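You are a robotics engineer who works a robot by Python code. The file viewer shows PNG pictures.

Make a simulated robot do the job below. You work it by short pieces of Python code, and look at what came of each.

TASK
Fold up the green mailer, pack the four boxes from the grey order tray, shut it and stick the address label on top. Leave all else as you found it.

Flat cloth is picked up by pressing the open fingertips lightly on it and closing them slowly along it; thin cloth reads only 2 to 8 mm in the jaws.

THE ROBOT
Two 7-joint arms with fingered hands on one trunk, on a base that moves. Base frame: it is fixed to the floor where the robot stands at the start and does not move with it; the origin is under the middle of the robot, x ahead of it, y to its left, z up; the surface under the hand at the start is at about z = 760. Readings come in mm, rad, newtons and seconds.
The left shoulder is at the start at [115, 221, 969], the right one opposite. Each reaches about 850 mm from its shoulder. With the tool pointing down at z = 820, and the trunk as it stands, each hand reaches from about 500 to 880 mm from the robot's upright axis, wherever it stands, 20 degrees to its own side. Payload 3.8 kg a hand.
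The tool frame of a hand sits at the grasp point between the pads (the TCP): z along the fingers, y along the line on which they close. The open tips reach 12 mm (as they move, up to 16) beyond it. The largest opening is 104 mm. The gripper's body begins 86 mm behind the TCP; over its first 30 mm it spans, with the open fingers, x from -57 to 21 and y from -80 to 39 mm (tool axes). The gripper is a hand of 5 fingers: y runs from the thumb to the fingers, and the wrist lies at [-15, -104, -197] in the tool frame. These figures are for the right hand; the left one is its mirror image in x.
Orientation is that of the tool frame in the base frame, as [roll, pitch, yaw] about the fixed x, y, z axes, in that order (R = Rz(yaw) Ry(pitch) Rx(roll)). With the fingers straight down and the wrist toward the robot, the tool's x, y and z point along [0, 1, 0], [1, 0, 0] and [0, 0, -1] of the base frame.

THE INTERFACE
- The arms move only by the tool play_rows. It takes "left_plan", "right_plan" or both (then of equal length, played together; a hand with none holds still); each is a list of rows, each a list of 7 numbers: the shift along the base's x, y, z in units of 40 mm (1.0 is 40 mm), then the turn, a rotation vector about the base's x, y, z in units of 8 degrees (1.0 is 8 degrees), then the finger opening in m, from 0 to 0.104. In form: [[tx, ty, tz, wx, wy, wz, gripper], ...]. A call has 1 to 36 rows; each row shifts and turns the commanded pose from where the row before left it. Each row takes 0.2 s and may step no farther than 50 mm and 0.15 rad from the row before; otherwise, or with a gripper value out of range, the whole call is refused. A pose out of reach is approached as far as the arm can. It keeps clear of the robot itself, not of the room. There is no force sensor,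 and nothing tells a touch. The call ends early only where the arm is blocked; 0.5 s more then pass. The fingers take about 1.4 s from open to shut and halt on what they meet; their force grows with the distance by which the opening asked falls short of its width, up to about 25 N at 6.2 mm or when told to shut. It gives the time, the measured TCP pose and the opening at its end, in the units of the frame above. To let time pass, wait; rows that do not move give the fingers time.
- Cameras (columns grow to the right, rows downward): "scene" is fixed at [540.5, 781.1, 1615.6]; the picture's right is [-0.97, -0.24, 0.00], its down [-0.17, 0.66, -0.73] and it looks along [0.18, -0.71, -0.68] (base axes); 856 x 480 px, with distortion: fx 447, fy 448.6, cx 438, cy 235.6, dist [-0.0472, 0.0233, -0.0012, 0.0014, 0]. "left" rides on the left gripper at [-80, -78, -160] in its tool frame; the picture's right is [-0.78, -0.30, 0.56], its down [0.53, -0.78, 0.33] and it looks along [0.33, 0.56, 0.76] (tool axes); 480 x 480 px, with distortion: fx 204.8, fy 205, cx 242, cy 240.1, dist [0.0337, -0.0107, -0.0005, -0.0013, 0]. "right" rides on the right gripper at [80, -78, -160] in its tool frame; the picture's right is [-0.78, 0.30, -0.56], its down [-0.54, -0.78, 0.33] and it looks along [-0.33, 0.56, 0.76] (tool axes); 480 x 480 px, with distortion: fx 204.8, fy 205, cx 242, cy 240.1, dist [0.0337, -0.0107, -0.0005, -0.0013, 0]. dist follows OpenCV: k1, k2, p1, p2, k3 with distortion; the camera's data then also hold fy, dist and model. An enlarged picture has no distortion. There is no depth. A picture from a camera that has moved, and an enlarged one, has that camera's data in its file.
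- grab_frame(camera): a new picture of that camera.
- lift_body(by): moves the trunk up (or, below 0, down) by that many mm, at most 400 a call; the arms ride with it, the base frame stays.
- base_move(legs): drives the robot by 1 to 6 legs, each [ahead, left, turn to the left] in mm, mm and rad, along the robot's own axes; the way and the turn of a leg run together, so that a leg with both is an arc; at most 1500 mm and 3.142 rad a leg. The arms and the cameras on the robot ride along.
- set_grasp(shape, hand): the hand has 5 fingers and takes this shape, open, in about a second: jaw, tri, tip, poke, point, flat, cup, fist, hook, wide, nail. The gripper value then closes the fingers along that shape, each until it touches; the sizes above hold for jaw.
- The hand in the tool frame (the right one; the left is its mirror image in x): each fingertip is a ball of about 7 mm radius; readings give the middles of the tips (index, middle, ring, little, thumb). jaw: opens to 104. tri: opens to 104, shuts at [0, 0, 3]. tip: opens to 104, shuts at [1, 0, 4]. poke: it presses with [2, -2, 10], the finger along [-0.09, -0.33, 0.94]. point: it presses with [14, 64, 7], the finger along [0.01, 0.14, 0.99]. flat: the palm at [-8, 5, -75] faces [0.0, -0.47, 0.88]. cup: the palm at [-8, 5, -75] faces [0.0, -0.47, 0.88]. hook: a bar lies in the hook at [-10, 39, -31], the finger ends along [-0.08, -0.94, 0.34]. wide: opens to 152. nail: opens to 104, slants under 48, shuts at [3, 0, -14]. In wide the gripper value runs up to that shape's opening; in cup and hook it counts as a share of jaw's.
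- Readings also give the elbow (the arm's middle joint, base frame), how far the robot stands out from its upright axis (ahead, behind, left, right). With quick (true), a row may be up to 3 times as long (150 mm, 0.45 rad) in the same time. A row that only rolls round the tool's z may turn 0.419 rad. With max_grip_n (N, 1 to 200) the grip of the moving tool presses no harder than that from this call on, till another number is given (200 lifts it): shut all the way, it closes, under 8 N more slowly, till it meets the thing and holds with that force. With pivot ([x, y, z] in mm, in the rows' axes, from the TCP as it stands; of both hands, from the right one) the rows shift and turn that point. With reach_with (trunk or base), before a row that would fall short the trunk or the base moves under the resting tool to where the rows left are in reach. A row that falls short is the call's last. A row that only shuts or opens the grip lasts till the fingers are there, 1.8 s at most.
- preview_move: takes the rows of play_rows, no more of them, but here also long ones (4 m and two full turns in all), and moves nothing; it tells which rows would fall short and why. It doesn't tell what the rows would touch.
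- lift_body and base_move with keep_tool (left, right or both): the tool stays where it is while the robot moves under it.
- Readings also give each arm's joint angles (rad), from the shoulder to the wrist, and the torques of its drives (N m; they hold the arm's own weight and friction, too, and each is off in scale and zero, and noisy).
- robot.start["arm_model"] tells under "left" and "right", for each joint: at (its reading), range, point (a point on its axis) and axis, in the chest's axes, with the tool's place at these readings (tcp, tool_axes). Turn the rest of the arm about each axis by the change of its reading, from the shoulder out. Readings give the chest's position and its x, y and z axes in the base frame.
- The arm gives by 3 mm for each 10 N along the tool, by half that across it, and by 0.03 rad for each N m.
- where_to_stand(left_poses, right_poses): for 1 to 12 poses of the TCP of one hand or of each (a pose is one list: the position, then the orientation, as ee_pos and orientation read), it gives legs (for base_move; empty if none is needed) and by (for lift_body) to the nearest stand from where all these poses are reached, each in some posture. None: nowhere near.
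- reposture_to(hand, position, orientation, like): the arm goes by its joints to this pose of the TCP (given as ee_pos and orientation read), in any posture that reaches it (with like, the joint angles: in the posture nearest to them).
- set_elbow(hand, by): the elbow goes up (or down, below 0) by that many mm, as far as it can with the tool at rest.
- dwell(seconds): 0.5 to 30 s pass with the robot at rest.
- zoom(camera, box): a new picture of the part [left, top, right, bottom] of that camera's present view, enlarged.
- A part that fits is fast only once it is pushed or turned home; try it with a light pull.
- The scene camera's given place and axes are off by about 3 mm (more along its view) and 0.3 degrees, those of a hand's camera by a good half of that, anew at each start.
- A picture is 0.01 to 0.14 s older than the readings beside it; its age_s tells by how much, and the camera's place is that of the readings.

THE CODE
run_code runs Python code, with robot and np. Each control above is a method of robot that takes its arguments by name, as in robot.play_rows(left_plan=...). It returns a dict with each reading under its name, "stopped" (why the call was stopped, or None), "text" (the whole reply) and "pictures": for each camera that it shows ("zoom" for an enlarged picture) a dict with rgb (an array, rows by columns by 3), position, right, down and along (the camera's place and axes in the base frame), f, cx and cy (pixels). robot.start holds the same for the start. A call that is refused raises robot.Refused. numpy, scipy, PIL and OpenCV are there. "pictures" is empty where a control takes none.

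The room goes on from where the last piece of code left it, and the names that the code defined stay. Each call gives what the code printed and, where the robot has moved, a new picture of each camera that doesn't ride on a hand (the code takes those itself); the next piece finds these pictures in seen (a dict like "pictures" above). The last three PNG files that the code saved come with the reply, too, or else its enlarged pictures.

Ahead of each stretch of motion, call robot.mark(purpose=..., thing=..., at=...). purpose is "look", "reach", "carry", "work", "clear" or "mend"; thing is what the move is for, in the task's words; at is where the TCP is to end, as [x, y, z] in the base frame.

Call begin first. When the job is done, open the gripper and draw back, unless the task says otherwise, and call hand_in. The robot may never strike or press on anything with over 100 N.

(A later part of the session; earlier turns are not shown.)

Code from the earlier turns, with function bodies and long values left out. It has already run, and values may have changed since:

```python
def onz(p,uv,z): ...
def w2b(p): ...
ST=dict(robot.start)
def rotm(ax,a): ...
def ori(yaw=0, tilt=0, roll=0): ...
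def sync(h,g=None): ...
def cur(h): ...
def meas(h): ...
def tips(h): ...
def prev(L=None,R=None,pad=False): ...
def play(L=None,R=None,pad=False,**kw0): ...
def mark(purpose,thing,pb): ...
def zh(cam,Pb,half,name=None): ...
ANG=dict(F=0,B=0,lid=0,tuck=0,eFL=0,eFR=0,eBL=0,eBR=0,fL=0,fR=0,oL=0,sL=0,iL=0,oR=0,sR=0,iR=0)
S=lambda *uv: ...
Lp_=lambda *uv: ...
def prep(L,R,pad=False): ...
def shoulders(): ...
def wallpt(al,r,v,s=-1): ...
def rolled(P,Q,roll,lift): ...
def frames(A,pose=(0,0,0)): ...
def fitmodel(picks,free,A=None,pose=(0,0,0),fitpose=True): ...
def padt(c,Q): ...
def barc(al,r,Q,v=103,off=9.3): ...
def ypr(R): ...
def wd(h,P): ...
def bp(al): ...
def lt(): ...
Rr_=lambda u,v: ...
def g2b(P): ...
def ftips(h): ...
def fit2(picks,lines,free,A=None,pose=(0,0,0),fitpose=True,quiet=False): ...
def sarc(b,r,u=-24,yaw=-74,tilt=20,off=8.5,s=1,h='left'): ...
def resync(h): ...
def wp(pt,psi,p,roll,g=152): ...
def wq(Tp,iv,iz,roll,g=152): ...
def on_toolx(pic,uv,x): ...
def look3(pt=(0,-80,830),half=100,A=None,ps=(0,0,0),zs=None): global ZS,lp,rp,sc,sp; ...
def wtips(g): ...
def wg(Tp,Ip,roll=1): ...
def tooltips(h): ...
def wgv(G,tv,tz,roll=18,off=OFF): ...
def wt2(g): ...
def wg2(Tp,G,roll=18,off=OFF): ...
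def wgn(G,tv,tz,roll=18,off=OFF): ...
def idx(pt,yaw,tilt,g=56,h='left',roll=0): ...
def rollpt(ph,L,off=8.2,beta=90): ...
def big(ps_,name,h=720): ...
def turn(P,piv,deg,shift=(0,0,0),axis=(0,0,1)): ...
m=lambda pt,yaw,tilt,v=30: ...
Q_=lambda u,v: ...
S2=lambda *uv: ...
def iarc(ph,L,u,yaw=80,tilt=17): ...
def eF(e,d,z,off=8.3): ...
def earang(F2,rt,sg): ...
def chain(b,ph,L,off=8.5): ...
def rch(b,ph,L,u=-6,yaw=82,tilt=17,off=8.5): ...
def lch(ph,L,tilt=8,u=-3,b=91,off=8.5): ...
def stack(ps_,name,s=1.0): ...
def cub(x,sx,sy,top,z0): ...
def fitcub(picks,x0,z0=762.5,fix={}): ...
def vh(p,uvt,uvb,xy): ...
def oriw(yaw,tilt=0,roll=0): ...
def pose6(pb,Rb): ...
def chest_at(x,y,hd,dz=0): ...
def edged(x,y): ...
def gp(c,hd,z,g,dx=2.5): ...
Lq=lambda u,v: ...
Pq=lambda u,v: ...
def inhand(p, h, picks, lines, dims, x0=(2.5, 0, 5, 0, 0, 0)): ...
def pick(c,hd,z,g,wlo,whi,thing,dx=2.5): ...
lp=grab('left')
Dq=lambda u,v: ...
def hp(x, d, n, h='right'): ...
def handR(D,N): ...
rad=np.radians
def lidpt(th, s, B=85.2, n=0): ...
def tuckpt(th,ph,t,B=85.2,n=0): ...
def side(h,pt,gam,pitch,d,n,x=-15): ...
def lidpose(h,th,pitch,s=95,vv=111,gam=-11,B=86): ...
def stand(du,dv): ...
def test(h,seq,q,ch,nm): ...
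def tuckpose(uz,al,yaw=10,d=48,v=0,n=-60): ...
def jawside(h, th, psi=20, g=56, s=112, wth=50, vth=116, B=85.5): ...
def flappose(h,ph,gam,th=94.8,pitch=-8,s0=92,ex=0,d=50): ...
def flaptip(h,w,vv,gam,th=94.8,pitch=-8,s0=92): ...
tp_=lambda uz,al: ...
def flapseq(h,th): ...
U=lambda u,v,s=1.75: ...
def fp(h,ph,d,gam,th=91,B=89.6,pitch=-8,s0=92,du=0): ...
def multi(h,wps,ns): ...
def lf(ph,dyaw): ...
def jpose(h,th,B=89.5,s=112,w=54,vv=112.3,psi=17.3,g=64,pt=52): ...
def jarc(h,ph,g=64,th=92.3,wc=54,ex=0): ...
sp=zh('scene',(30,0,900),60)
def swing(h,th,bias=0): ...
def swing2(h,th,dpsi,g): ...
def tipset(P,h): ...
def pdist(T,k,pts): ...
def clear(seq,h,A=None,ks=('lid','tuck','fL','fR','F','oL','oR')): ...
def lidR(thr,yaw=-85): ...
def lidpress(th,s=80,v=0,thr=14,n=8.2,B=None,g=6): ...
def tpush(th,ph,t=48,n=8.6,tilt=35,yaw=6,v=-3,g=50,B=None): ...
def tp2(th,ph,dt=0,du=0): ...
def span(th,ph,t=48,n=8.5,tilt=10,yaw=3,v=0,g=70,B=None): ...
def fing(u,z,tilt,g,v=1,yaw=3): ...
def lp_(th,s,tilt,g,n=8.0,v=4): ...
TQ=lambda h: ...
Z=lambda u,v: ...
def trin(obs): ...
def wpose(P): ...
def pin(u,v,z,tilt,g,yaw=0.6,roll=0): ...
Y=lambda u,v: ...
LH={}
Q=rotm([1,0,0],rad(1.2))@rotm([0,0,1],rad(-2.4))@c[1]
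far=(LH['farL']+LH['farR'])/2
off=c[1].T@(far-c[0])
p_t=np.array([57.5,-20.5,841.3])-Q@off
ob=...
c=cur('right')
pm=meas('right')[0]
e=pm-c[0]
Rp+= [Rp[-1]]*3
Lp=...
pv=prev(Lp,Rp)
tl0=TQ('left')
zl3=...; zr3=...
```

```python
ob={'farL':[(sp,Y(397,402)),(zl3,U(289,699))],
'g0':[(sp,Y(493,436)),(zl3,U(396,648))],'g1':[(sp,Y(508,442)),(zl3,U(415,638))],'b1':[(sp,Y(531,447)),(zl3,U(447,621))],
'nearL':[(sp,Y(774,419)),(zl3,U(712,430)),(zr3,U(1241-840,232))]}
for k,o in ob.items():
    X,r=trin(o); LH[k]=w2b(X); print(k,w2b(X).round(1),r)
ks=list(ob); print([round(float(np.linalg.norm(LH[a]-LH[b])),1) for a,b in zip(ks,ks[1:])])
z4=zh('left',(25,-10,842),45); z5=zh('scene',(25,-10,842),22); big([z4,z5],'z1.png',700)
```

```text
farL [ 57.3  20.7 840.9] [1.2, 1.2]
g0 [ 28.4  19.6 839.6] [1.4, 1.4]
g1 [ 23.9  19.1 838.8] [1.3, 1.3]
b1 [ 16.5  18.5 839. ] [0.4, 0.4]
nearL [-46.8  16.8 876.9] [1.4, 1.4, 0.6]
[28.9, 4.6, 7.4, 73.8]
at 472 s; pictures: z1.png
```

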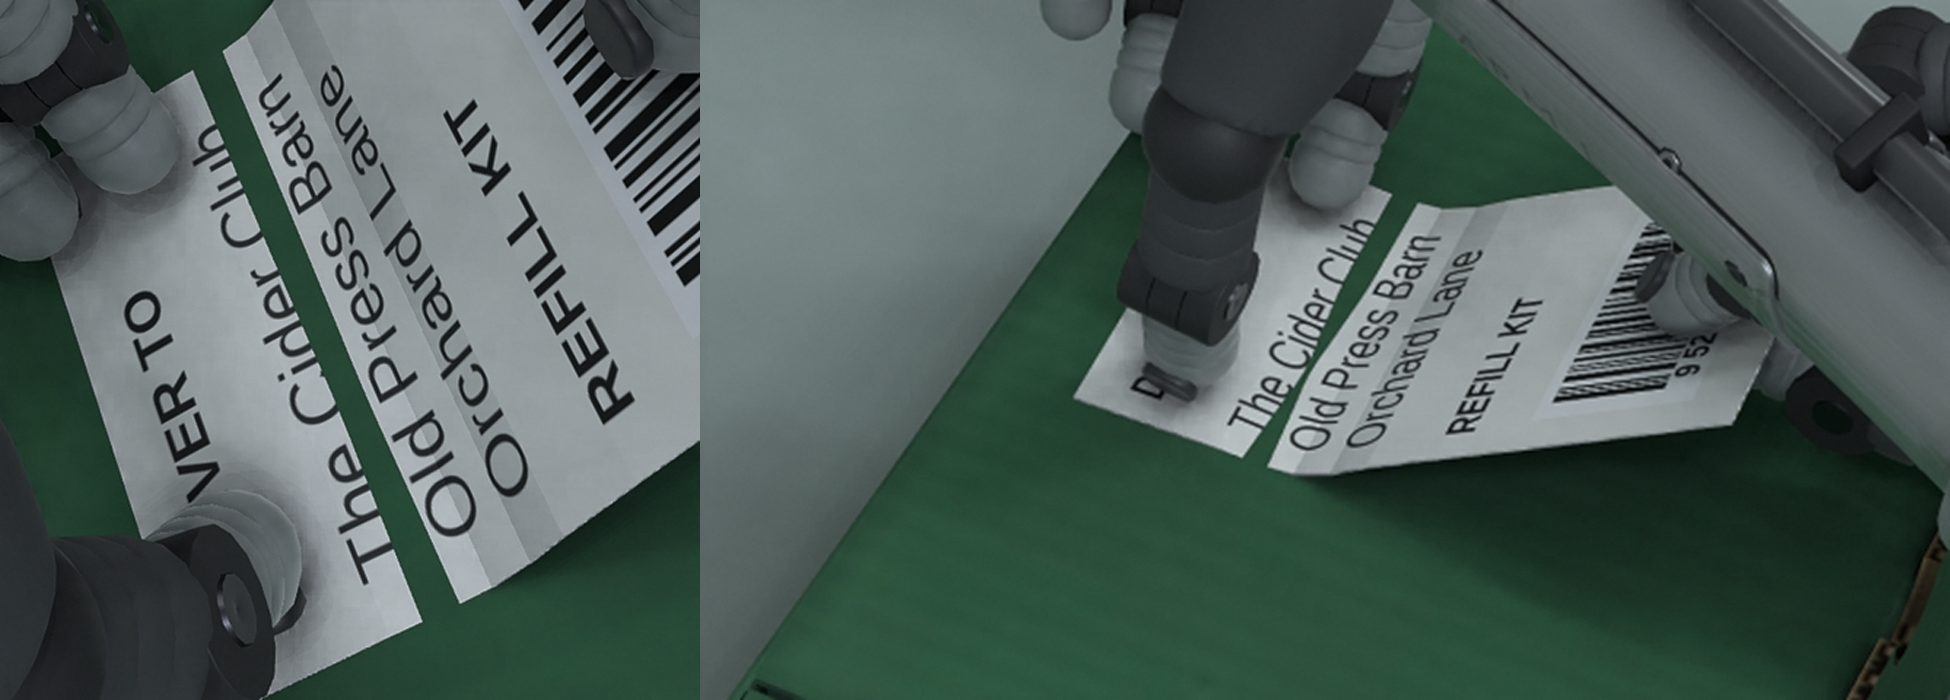

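```python
c=cur('right')
W=[(c[0]+[-3,0,2],c[1],12),(c[0]+[-14,0,3],c[1],14),(c[0]+[-36,0,4],c[1],16),(c[0]+[-44,-18,22],ori(-1,64),22)]
Rp=multi('right',W,[1,1,2,1]); pv=prev(None,Rp)
if 'fall short' not in pv['text']:
    mark('clear','address label',Rp[-1][0])
    play(None,Rp)
    look3((0,-20,850),70,ANG)
    zr3=zh('right',(0,-20,850),80); zl3=zh('left',(0,-20,850),110); big([zl3,zr3],'z2.png',840)
    big([sp],'ov.png',720)
```

```text
preview 5 rows: every row is in reach
right fingertips at the last pose, as now bent (base frame): [[419.0, -139.0, 898.0], [414.0, -156.0, 899.0], [347.0, -152.0, 921.0], [339.0, -163.0, 922.0], [411.0, -145.0, 889.0]]
t 473.6
  left [ 42.5 -17.3 852.3] err [0.5 1.7 5.3] [0.1 0.1 0.2] w 40.6 q [ 0.72  0.52 -0.65  1.46  1.31 -1.4  -1.09] elbow [-279.  209. 1028.]
  right [-81.8 -38.8 896.9] err [ 0.7 -0.4  1. ] [0.2 0.1 0.3] w 25.3 q [ 0.17  0.12 -1.34  1.63 -1.67 -1.39  1.65] elbow [-399. -372.  933.]
at 474 s; pictures: scene, ov2.png, z2.png, ov.png
```

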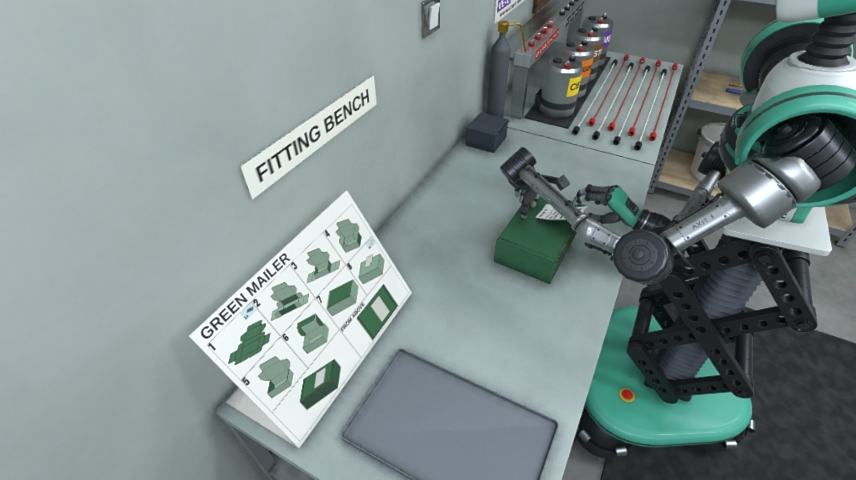

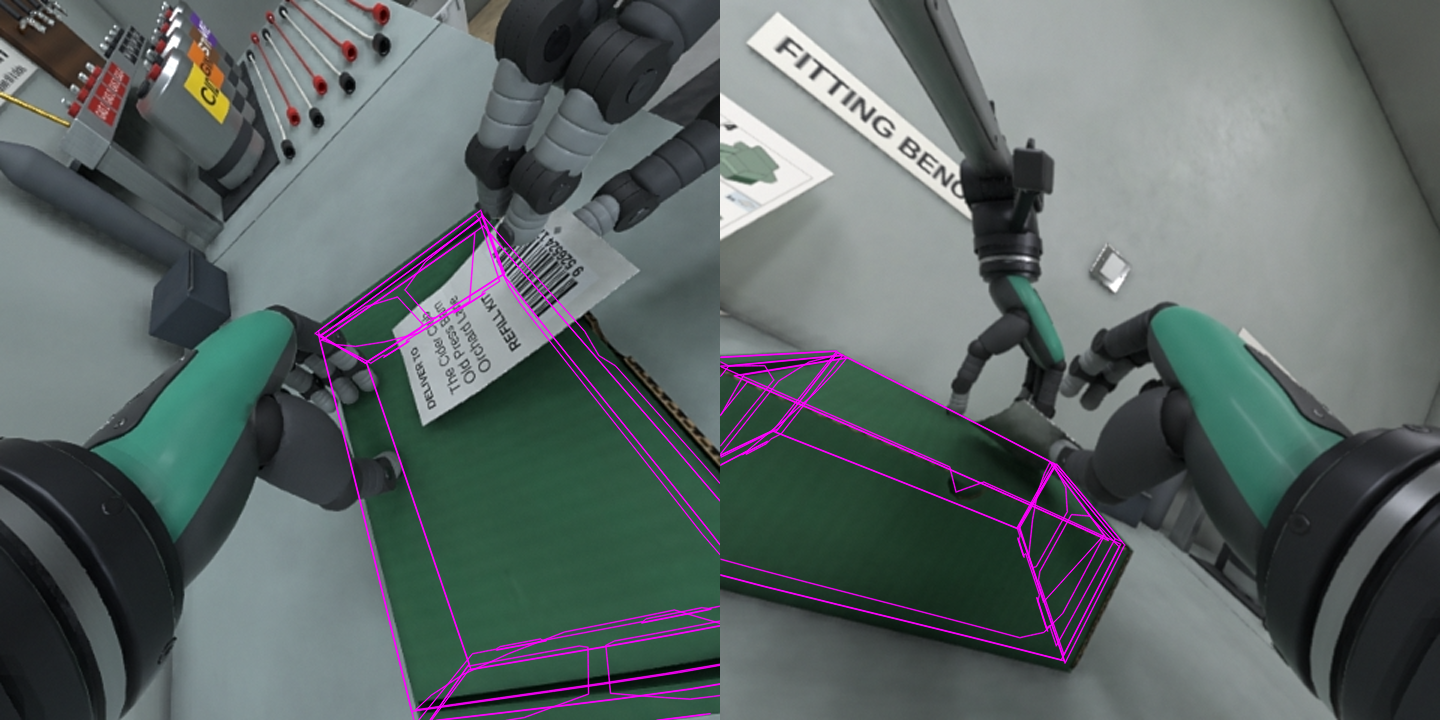

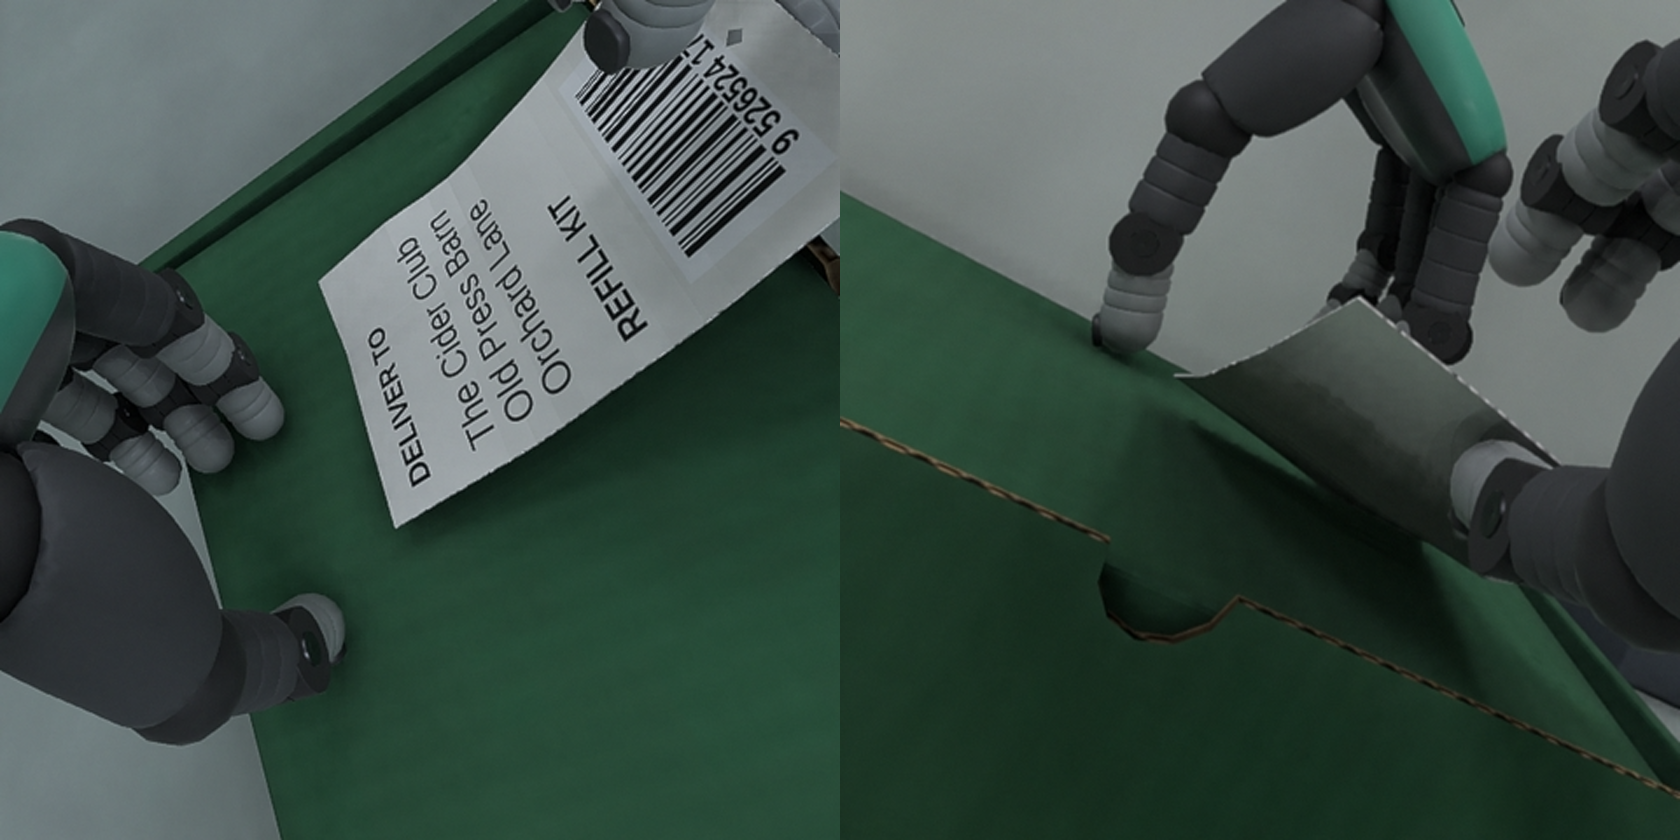

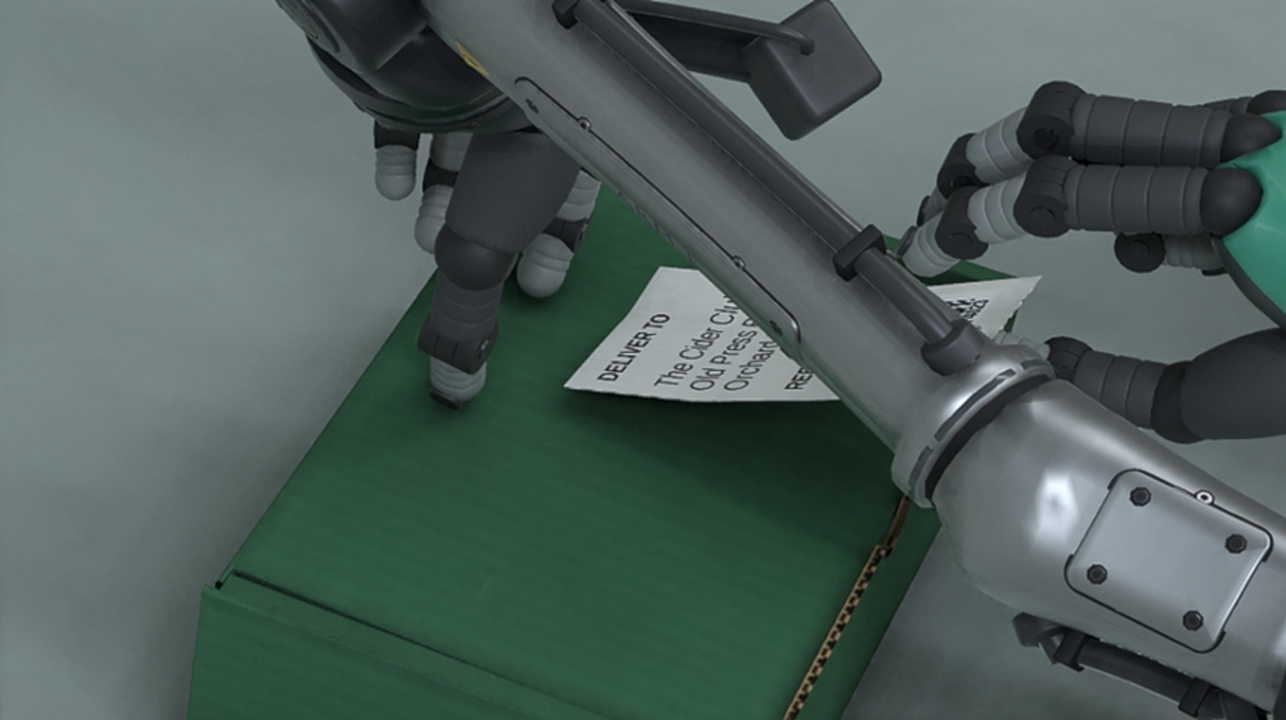

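```python
T=tips('right'); print(T.round(1), ST['right_fingertips'], TQ('right'))
za=zh('right',T[4]+[8,0,6],36); zb=zh('left',T[4]+[8,0,6],60); big([zb,za],'z1.png',840)
zc=zh('right',(-20,-40,850),48); zd=zh('left',(-30,-40,860),125); big([zd,zc],'z2.png',840)
ob={'farL':[(sp,Y(564,386)),(zl3,U(396,529)),(zr3,U(1173-840,376))],
'farR':[(sp,Y(660,266)),(zl3,U(319,283))],
'nearL':[(lp,S(641,270)),(zr3,U(1360-840,297))]}
for k,o in ob.items():
    X,r=trin(o); LH[k]=w2b(X); print(k,w2b(X).round(1),r)
print('boxBL',w2b(onz(sp,Y(203,586),841)).round(1))
```

```text
[[ -69.8  -30.4  911.8]
 [ -70.   -47.1  911.9]
 [-137.9  -62.6  916.1]
 [-144.3  -74.1  919.4]
 [ -90.   -39.   875.5]] [[8.6, 18.6, 4.1], [-8.1, 18.7, 4.1], [-24.4, -7.2, -58.6], [-36.0, -7.0, -65.7], [-0.4, -22.8, 2.0]] [ 5.62 -4.52  0.78  6.96 -0.88 -0.14  0.04]
farL [ 15.9  -1.4 847.7] [0.9, 1.0, 0.2]
farR [ 12.8 -78.  838.5] [0.7, 0.7]
nearL [-90.1  -1.5 890.2] [0.2, 0.2]
boxBL [ 73.  119.2 841. ]
at 474 s; pictures: z1.png, z2.png
```

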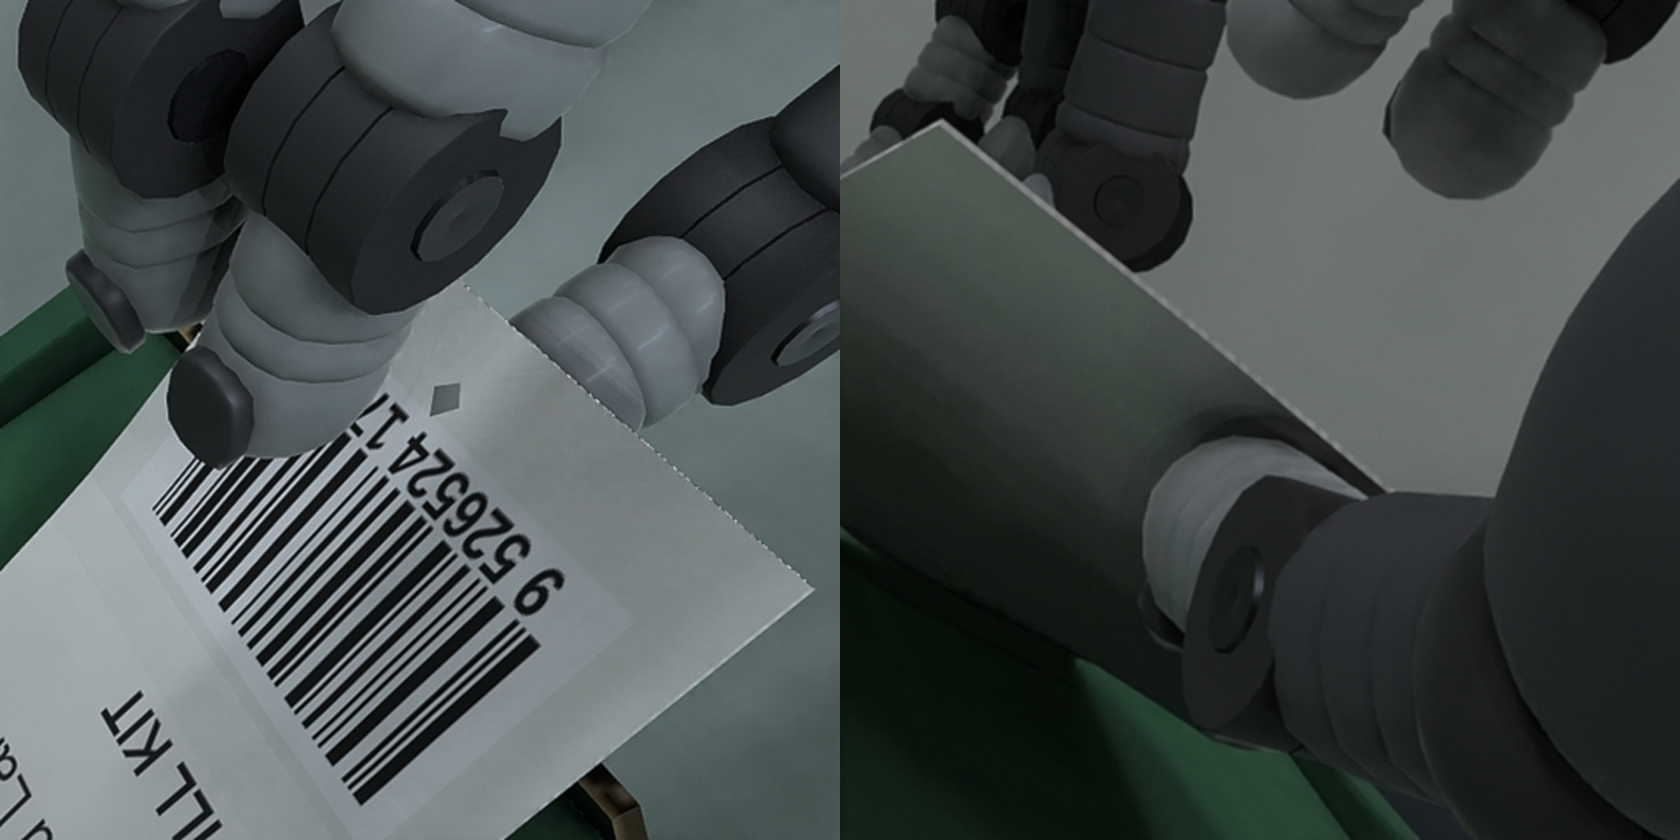

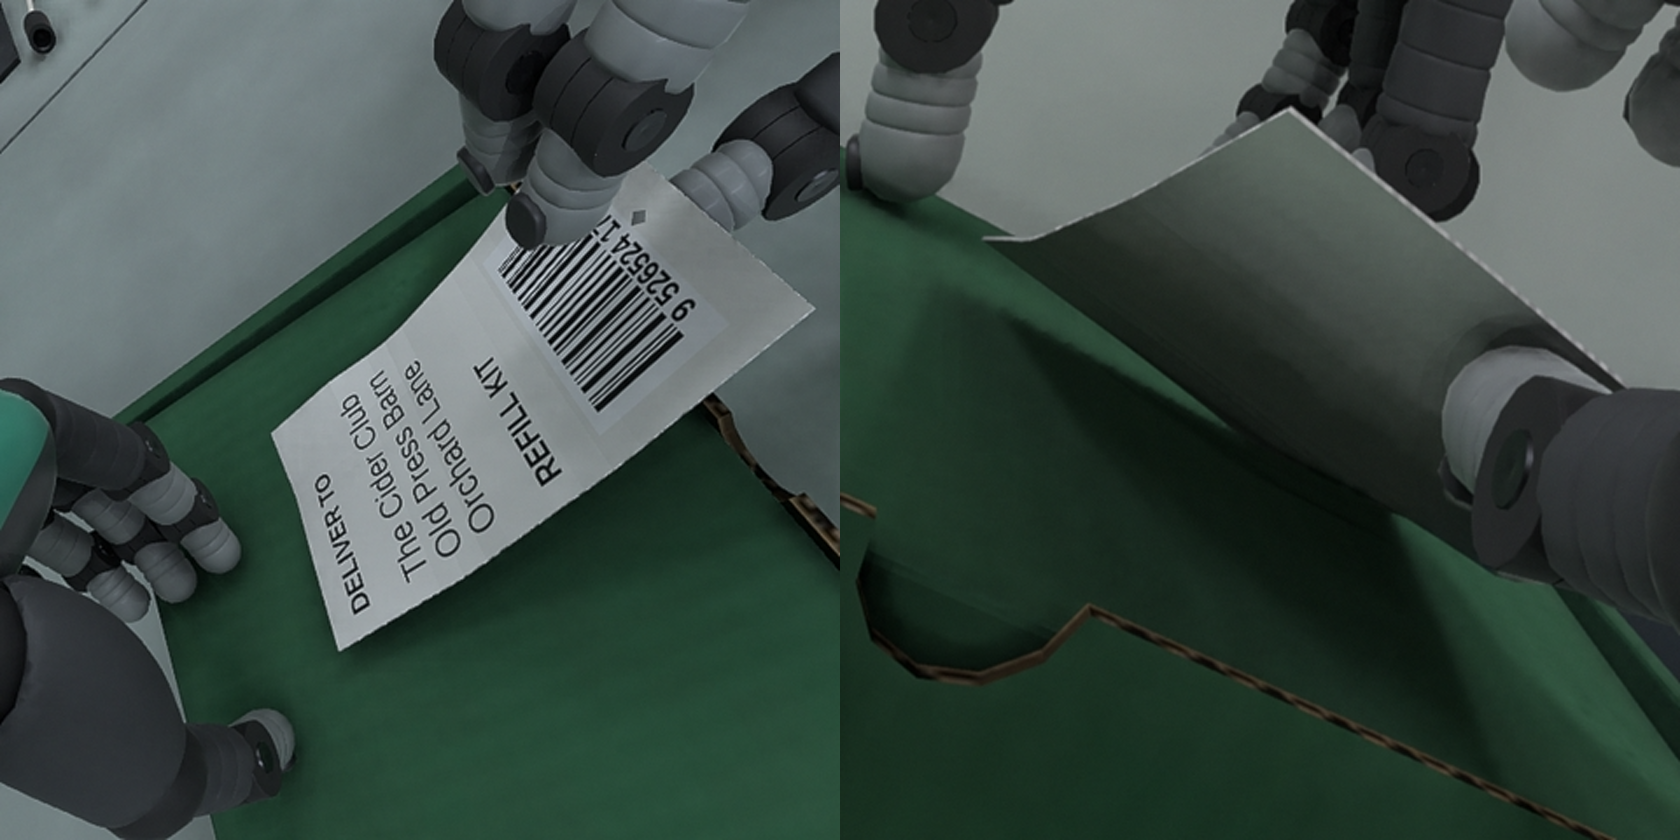

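```python
c=cur('right'); cl=cur('left')
mark('mend','address label',c[0])
play(None,[(c[0],c[1],0)]*2,max_grip_n=6)
print(ST['right_fingertips']); print(tips('right').round(1))
look3((0,-20,850),70,ANG)
zr3=zh('right',(-20,-30,860),80); zl3=zh('left',(-20,-40,860),125); big([zl3,zr3],'z2.png',840)
big([sp],'ov.png',720)
```

```text
t 476.8
  left [ 42.9 -16.9 852.3] err [0.9 2.1 5.3] [ 0.  -0.1  0. ] w 40.3 q [ 0.72  0.52 -0.65  1.46  1.32 -1.4  -1.09] elbow [-279.  209. 1028.]
  right [-80.6 -37.5 896.1] err [1.9 0.9 0.2] [ 0.1 -0.2  0.3] w 0.0 q [ 0.17  0.11 -1.34  1.61 -1.68 -1.4   1.66] elbow [-397. -371.  929.]
[[6.7, -0.2, 2.5], [-9.7, 0.4, 3.8], [-25.4, -4.0, -65.2], [-36.7, -6.8, -71.4], [0.3, -11.7, 2.1]]
[[ -78.3  -30.8  894.8]
 [ -77.1  -47.3  894.8]
 [-141.3  -62.2  920.8]
 [-148.3  -73.4  921. ]
 [ -83.8  -37.2  884.7]]
at 477 s; pictures: scene, ov2.png, z2.png, ov.png
```

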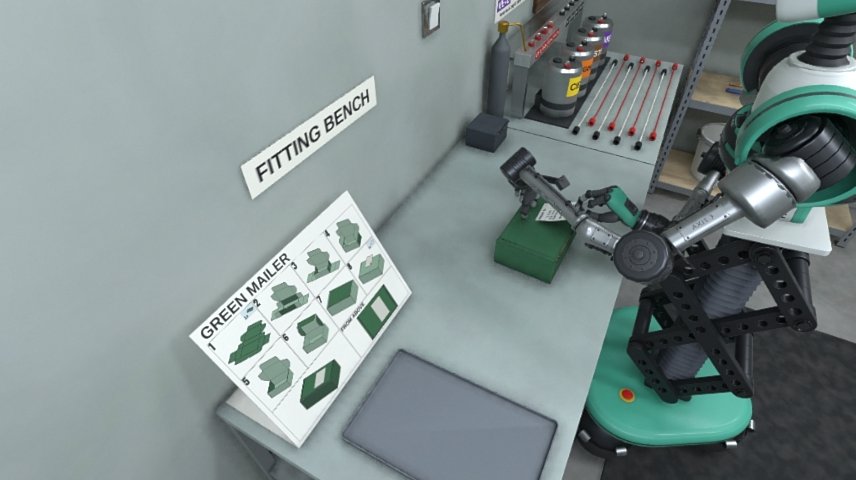

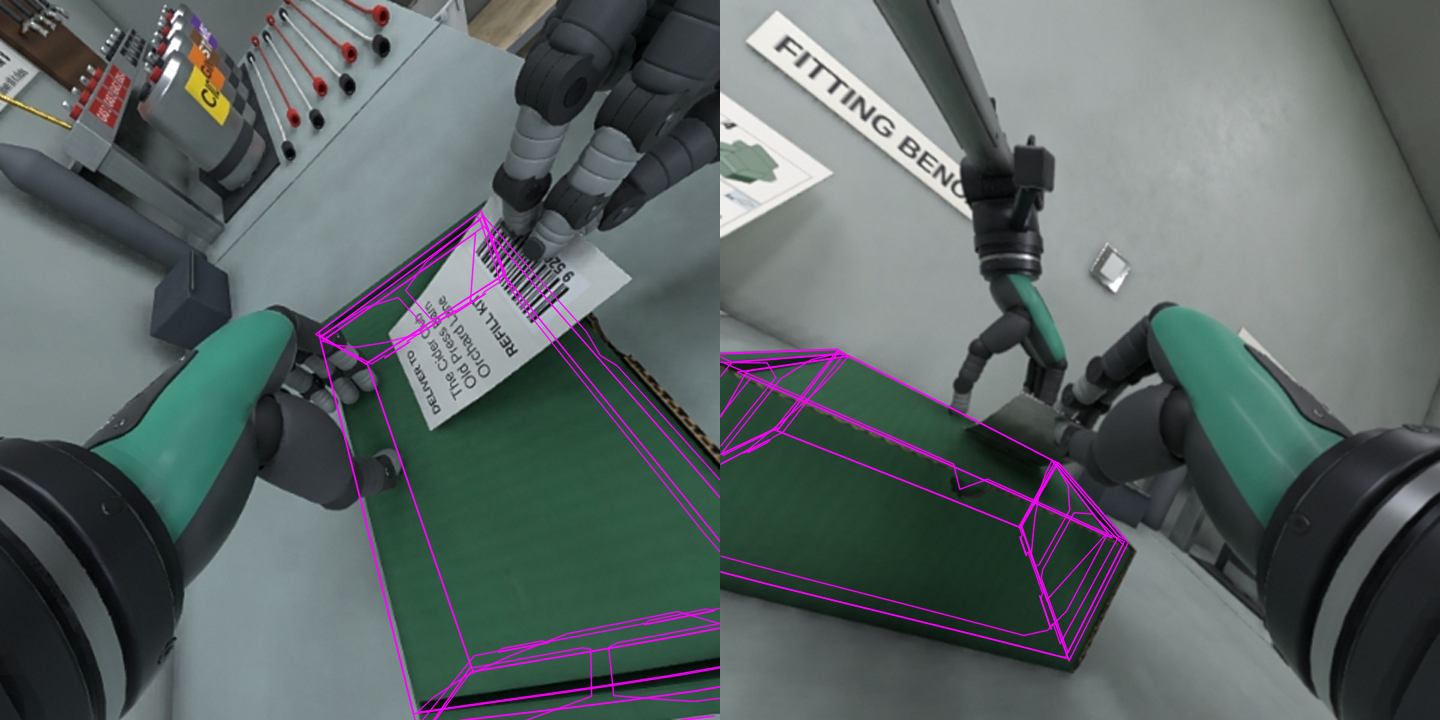

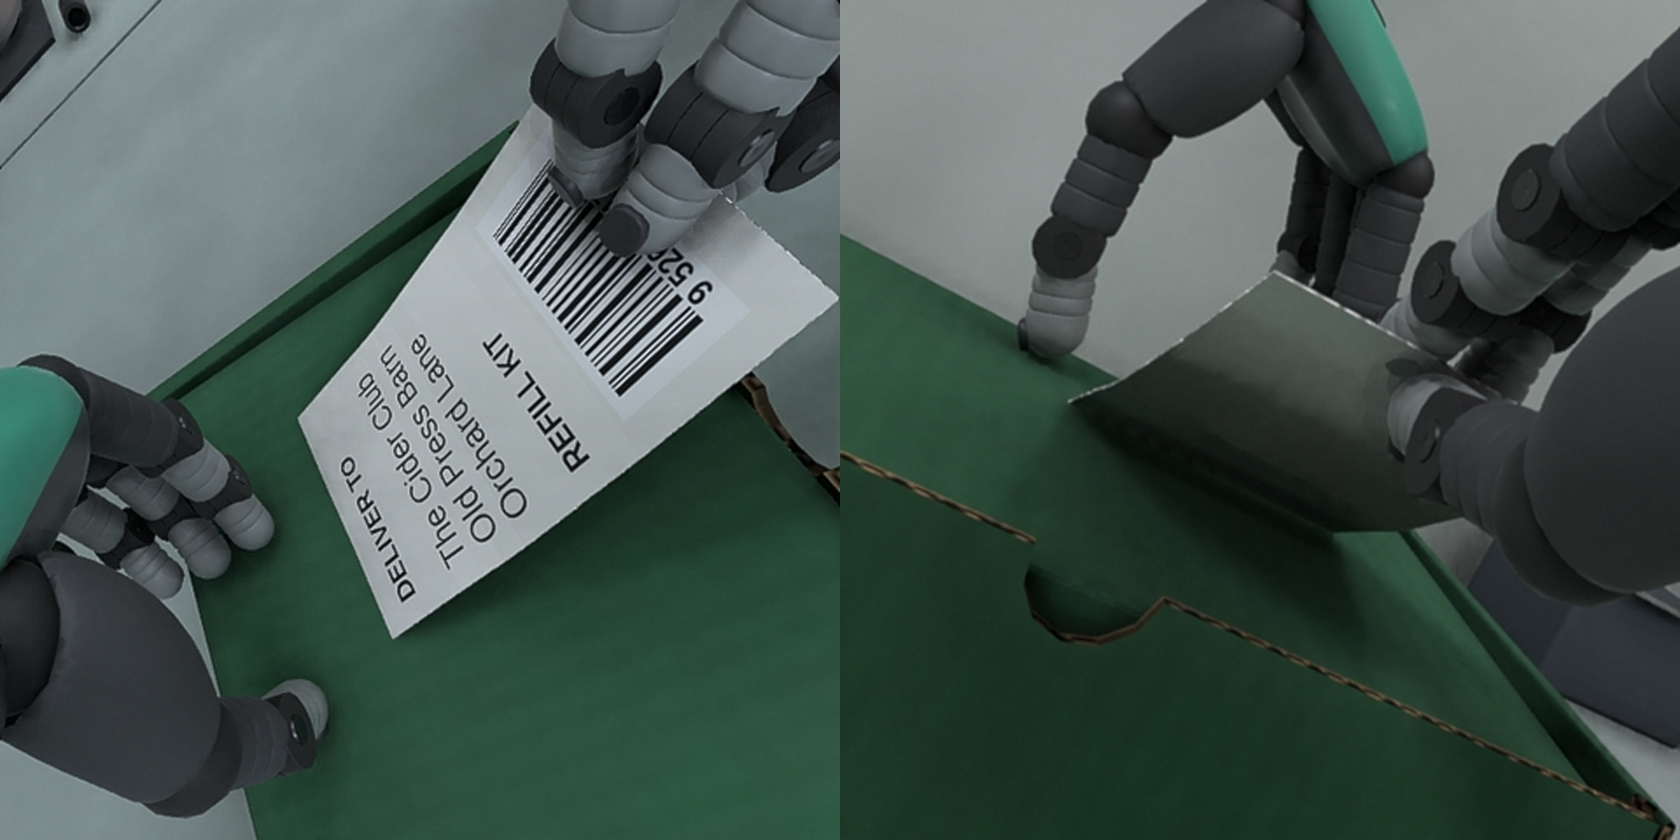

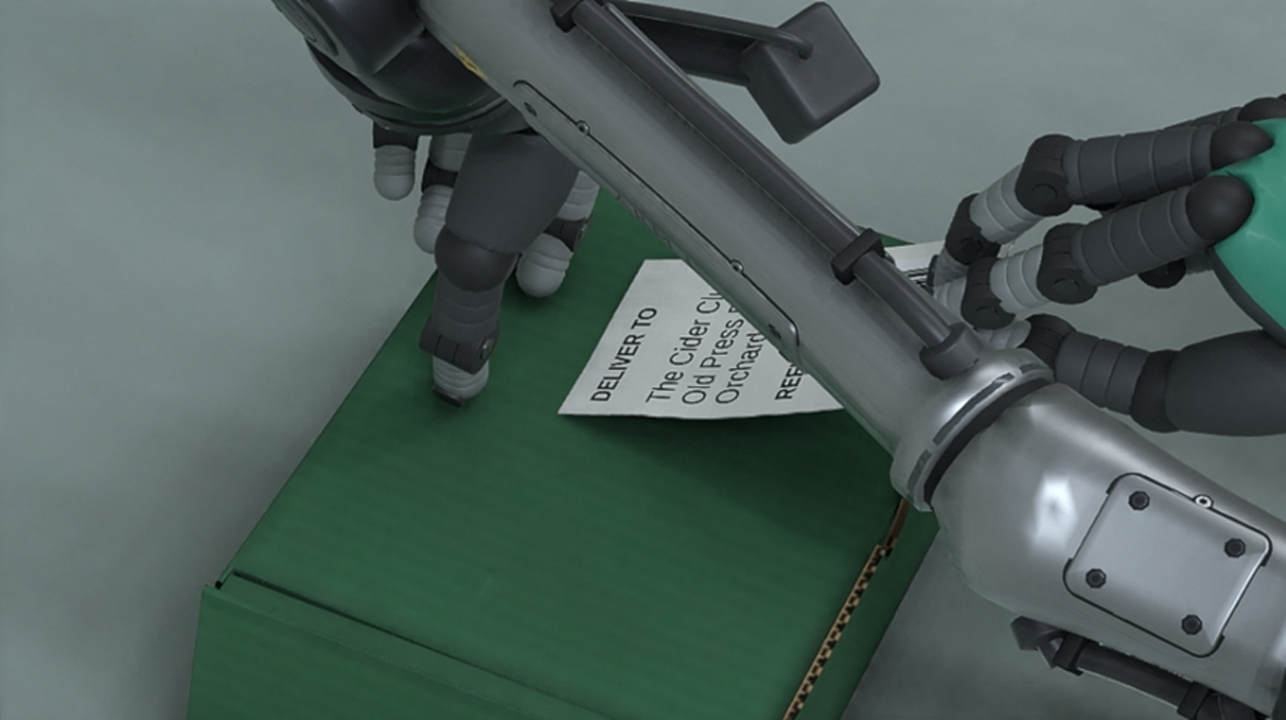

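```python
ob={'farL':[(sp,Y(557,414)),(zl3,U(393,639)),(zr3,U(1067-840,402))],
'farR':[(sp,Y(646,259)),(zl3,U(298,418)),(zr3,U(1333-840,532))],
'nearL':[(zl3,U(839,298)),(zr3,U(1277-840,271))]}
for k,o in ob.items():
    X,r=trin(o); LH[k]=w2b(X); print(k,w2b(X).round(1),r)
spb=zh('scene',(0,0,820),45); zlb=zh('left',(0,0,840),200); big([spb],'z1.png',840); big([zlb],'z2.png',840)
```

```text
farL [1.560e+01 7.000e-01 8.388e+02] [0.9, 1.2, 0.7]
farR [ 16.5 -76.2 839.9] [0.5, 0.6, 1.0]
nearL [-8.530e+01  6.000e-01  8.917e+02] [0.2, 0.2]
at 477 s; pictures: z1.png, z2.png
```

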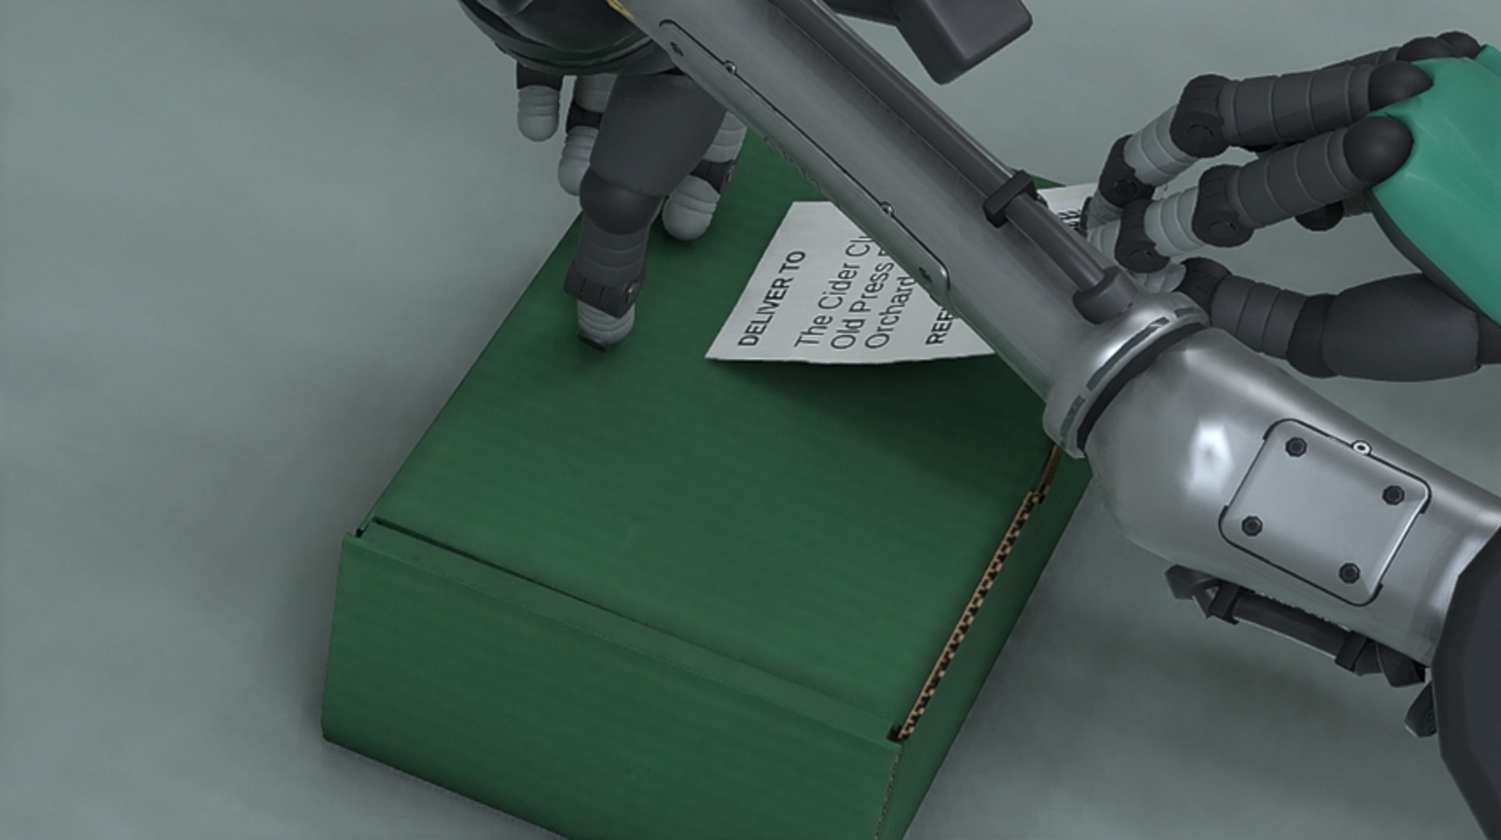

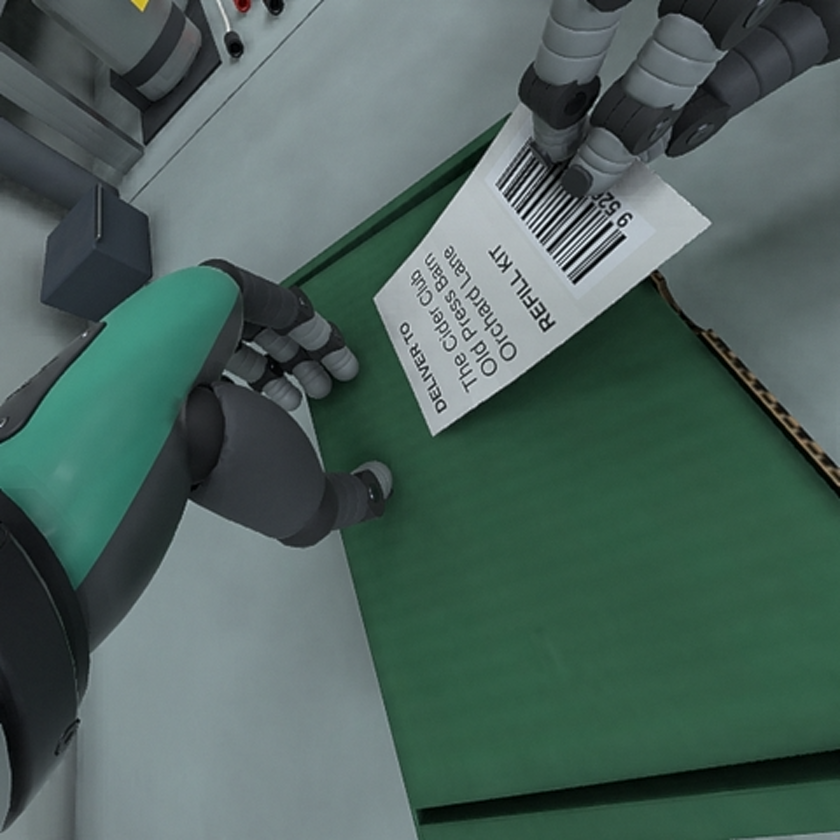

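```python
s4=840/479; Y4=lambda u,v:((u+.5)/s4-.5,(v+.5)/s4-.5)
for k,(p,uv,z) in dict(BL=(spb,Y4(344,535),841),FL=(spb,Y4(903,745),841),notch=(spb,Y4(1033,492),840),notchl=(zlb,U(703,333),840),lidBL=(zlb,U(417,812),841),back1=(zlb,U(340,535),841),back2=(spb,Y4(580,215),841),back3=(spb,Y4(375,517),841)).items(): print(k,w2b(onz(p,uv,z)).round(1))
sync('right',0.0); cl=cur('left'); c=cur('right')
Q=ori(-0.5,67,0.5)
Rp=multi('right',[(c[0]+[6,2,24],c[1],0),(c[0]+[30,12,40],Q,0),(np.array([-32,-20,932.]),Q,0)],[2,1,1])
Lp=multi('left',[(cl[0]+[0,0,16],cl[1],40),(cl[0]+[8,0,52],cl[1],40)],[1,2])
Lp+=[Lp[-1]]
pv=prev(Lp,Rp)
if 'fall short' not in pv['text']:
    mark('mend','address label',Rp[-1][0])
    play(Lp,Rp)
    look3((0,-20,850),70,ANG)
    zr3=zh('right',(0,-20,870),80); zl3=zh('left',(0,-20,860),110); big([zl3,zr3],'z2.png',840)
    big([sp],'ov.png',720)
```

```text
BL [ 72.7 119.5 841. ]
FL [-83.8 119.8 841. ]
notch [-83.4  10.2 840. ]
notchl [-81.3   9.1 840. ]
lidBL [ 69.7 107.1 841. ]
back1 [ 71.5  20.8 841. ]
back2 [ 68.6 -38.6 841. ]
back3 [ 68.3 109.  841. ]
preview 4 rows: every row is in reach
left fingertips at the last pose, as now bent (base frame): [[532.0, -187.0, 895.0], [548.0, -191.0, 895.0], [564.0, -194.0, 898.0], [579.0, -200.0, 911.0], [550.0, -135.0, 896.0]]
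right fingertips at the last pose, as now bent (base frame): [[469.0, -135.0, 931.0], [465.0, -151.0, 930.0], [398.0, -149.0, 953.0], [389.0, -158.0, 954.0], [461.0, -141.0, 920.0]]
t 478.9
  left [ 50.6 -18.5 898.9] err [ 0.6  0.5 -0.1] [ 0.1  0.  -0.2] w 41.5 q [ 0.79  0.52 -0.62  1.5   1.34 -1.49 -1.02] elbow [-264.  211. 1039.]
  right [-33.1 -21.1 931.3] err [-1.1 -1.1 -0.7] [ 0.   0.4 -0.4] w 0.0 q [ 0.26  0.04 -1.28  1.58 -1.64 -1.33  1.62] elbow [-371. -347.  934.]
at 479 s; pictures: scene, ov2.png, z2.png, ov.png
```

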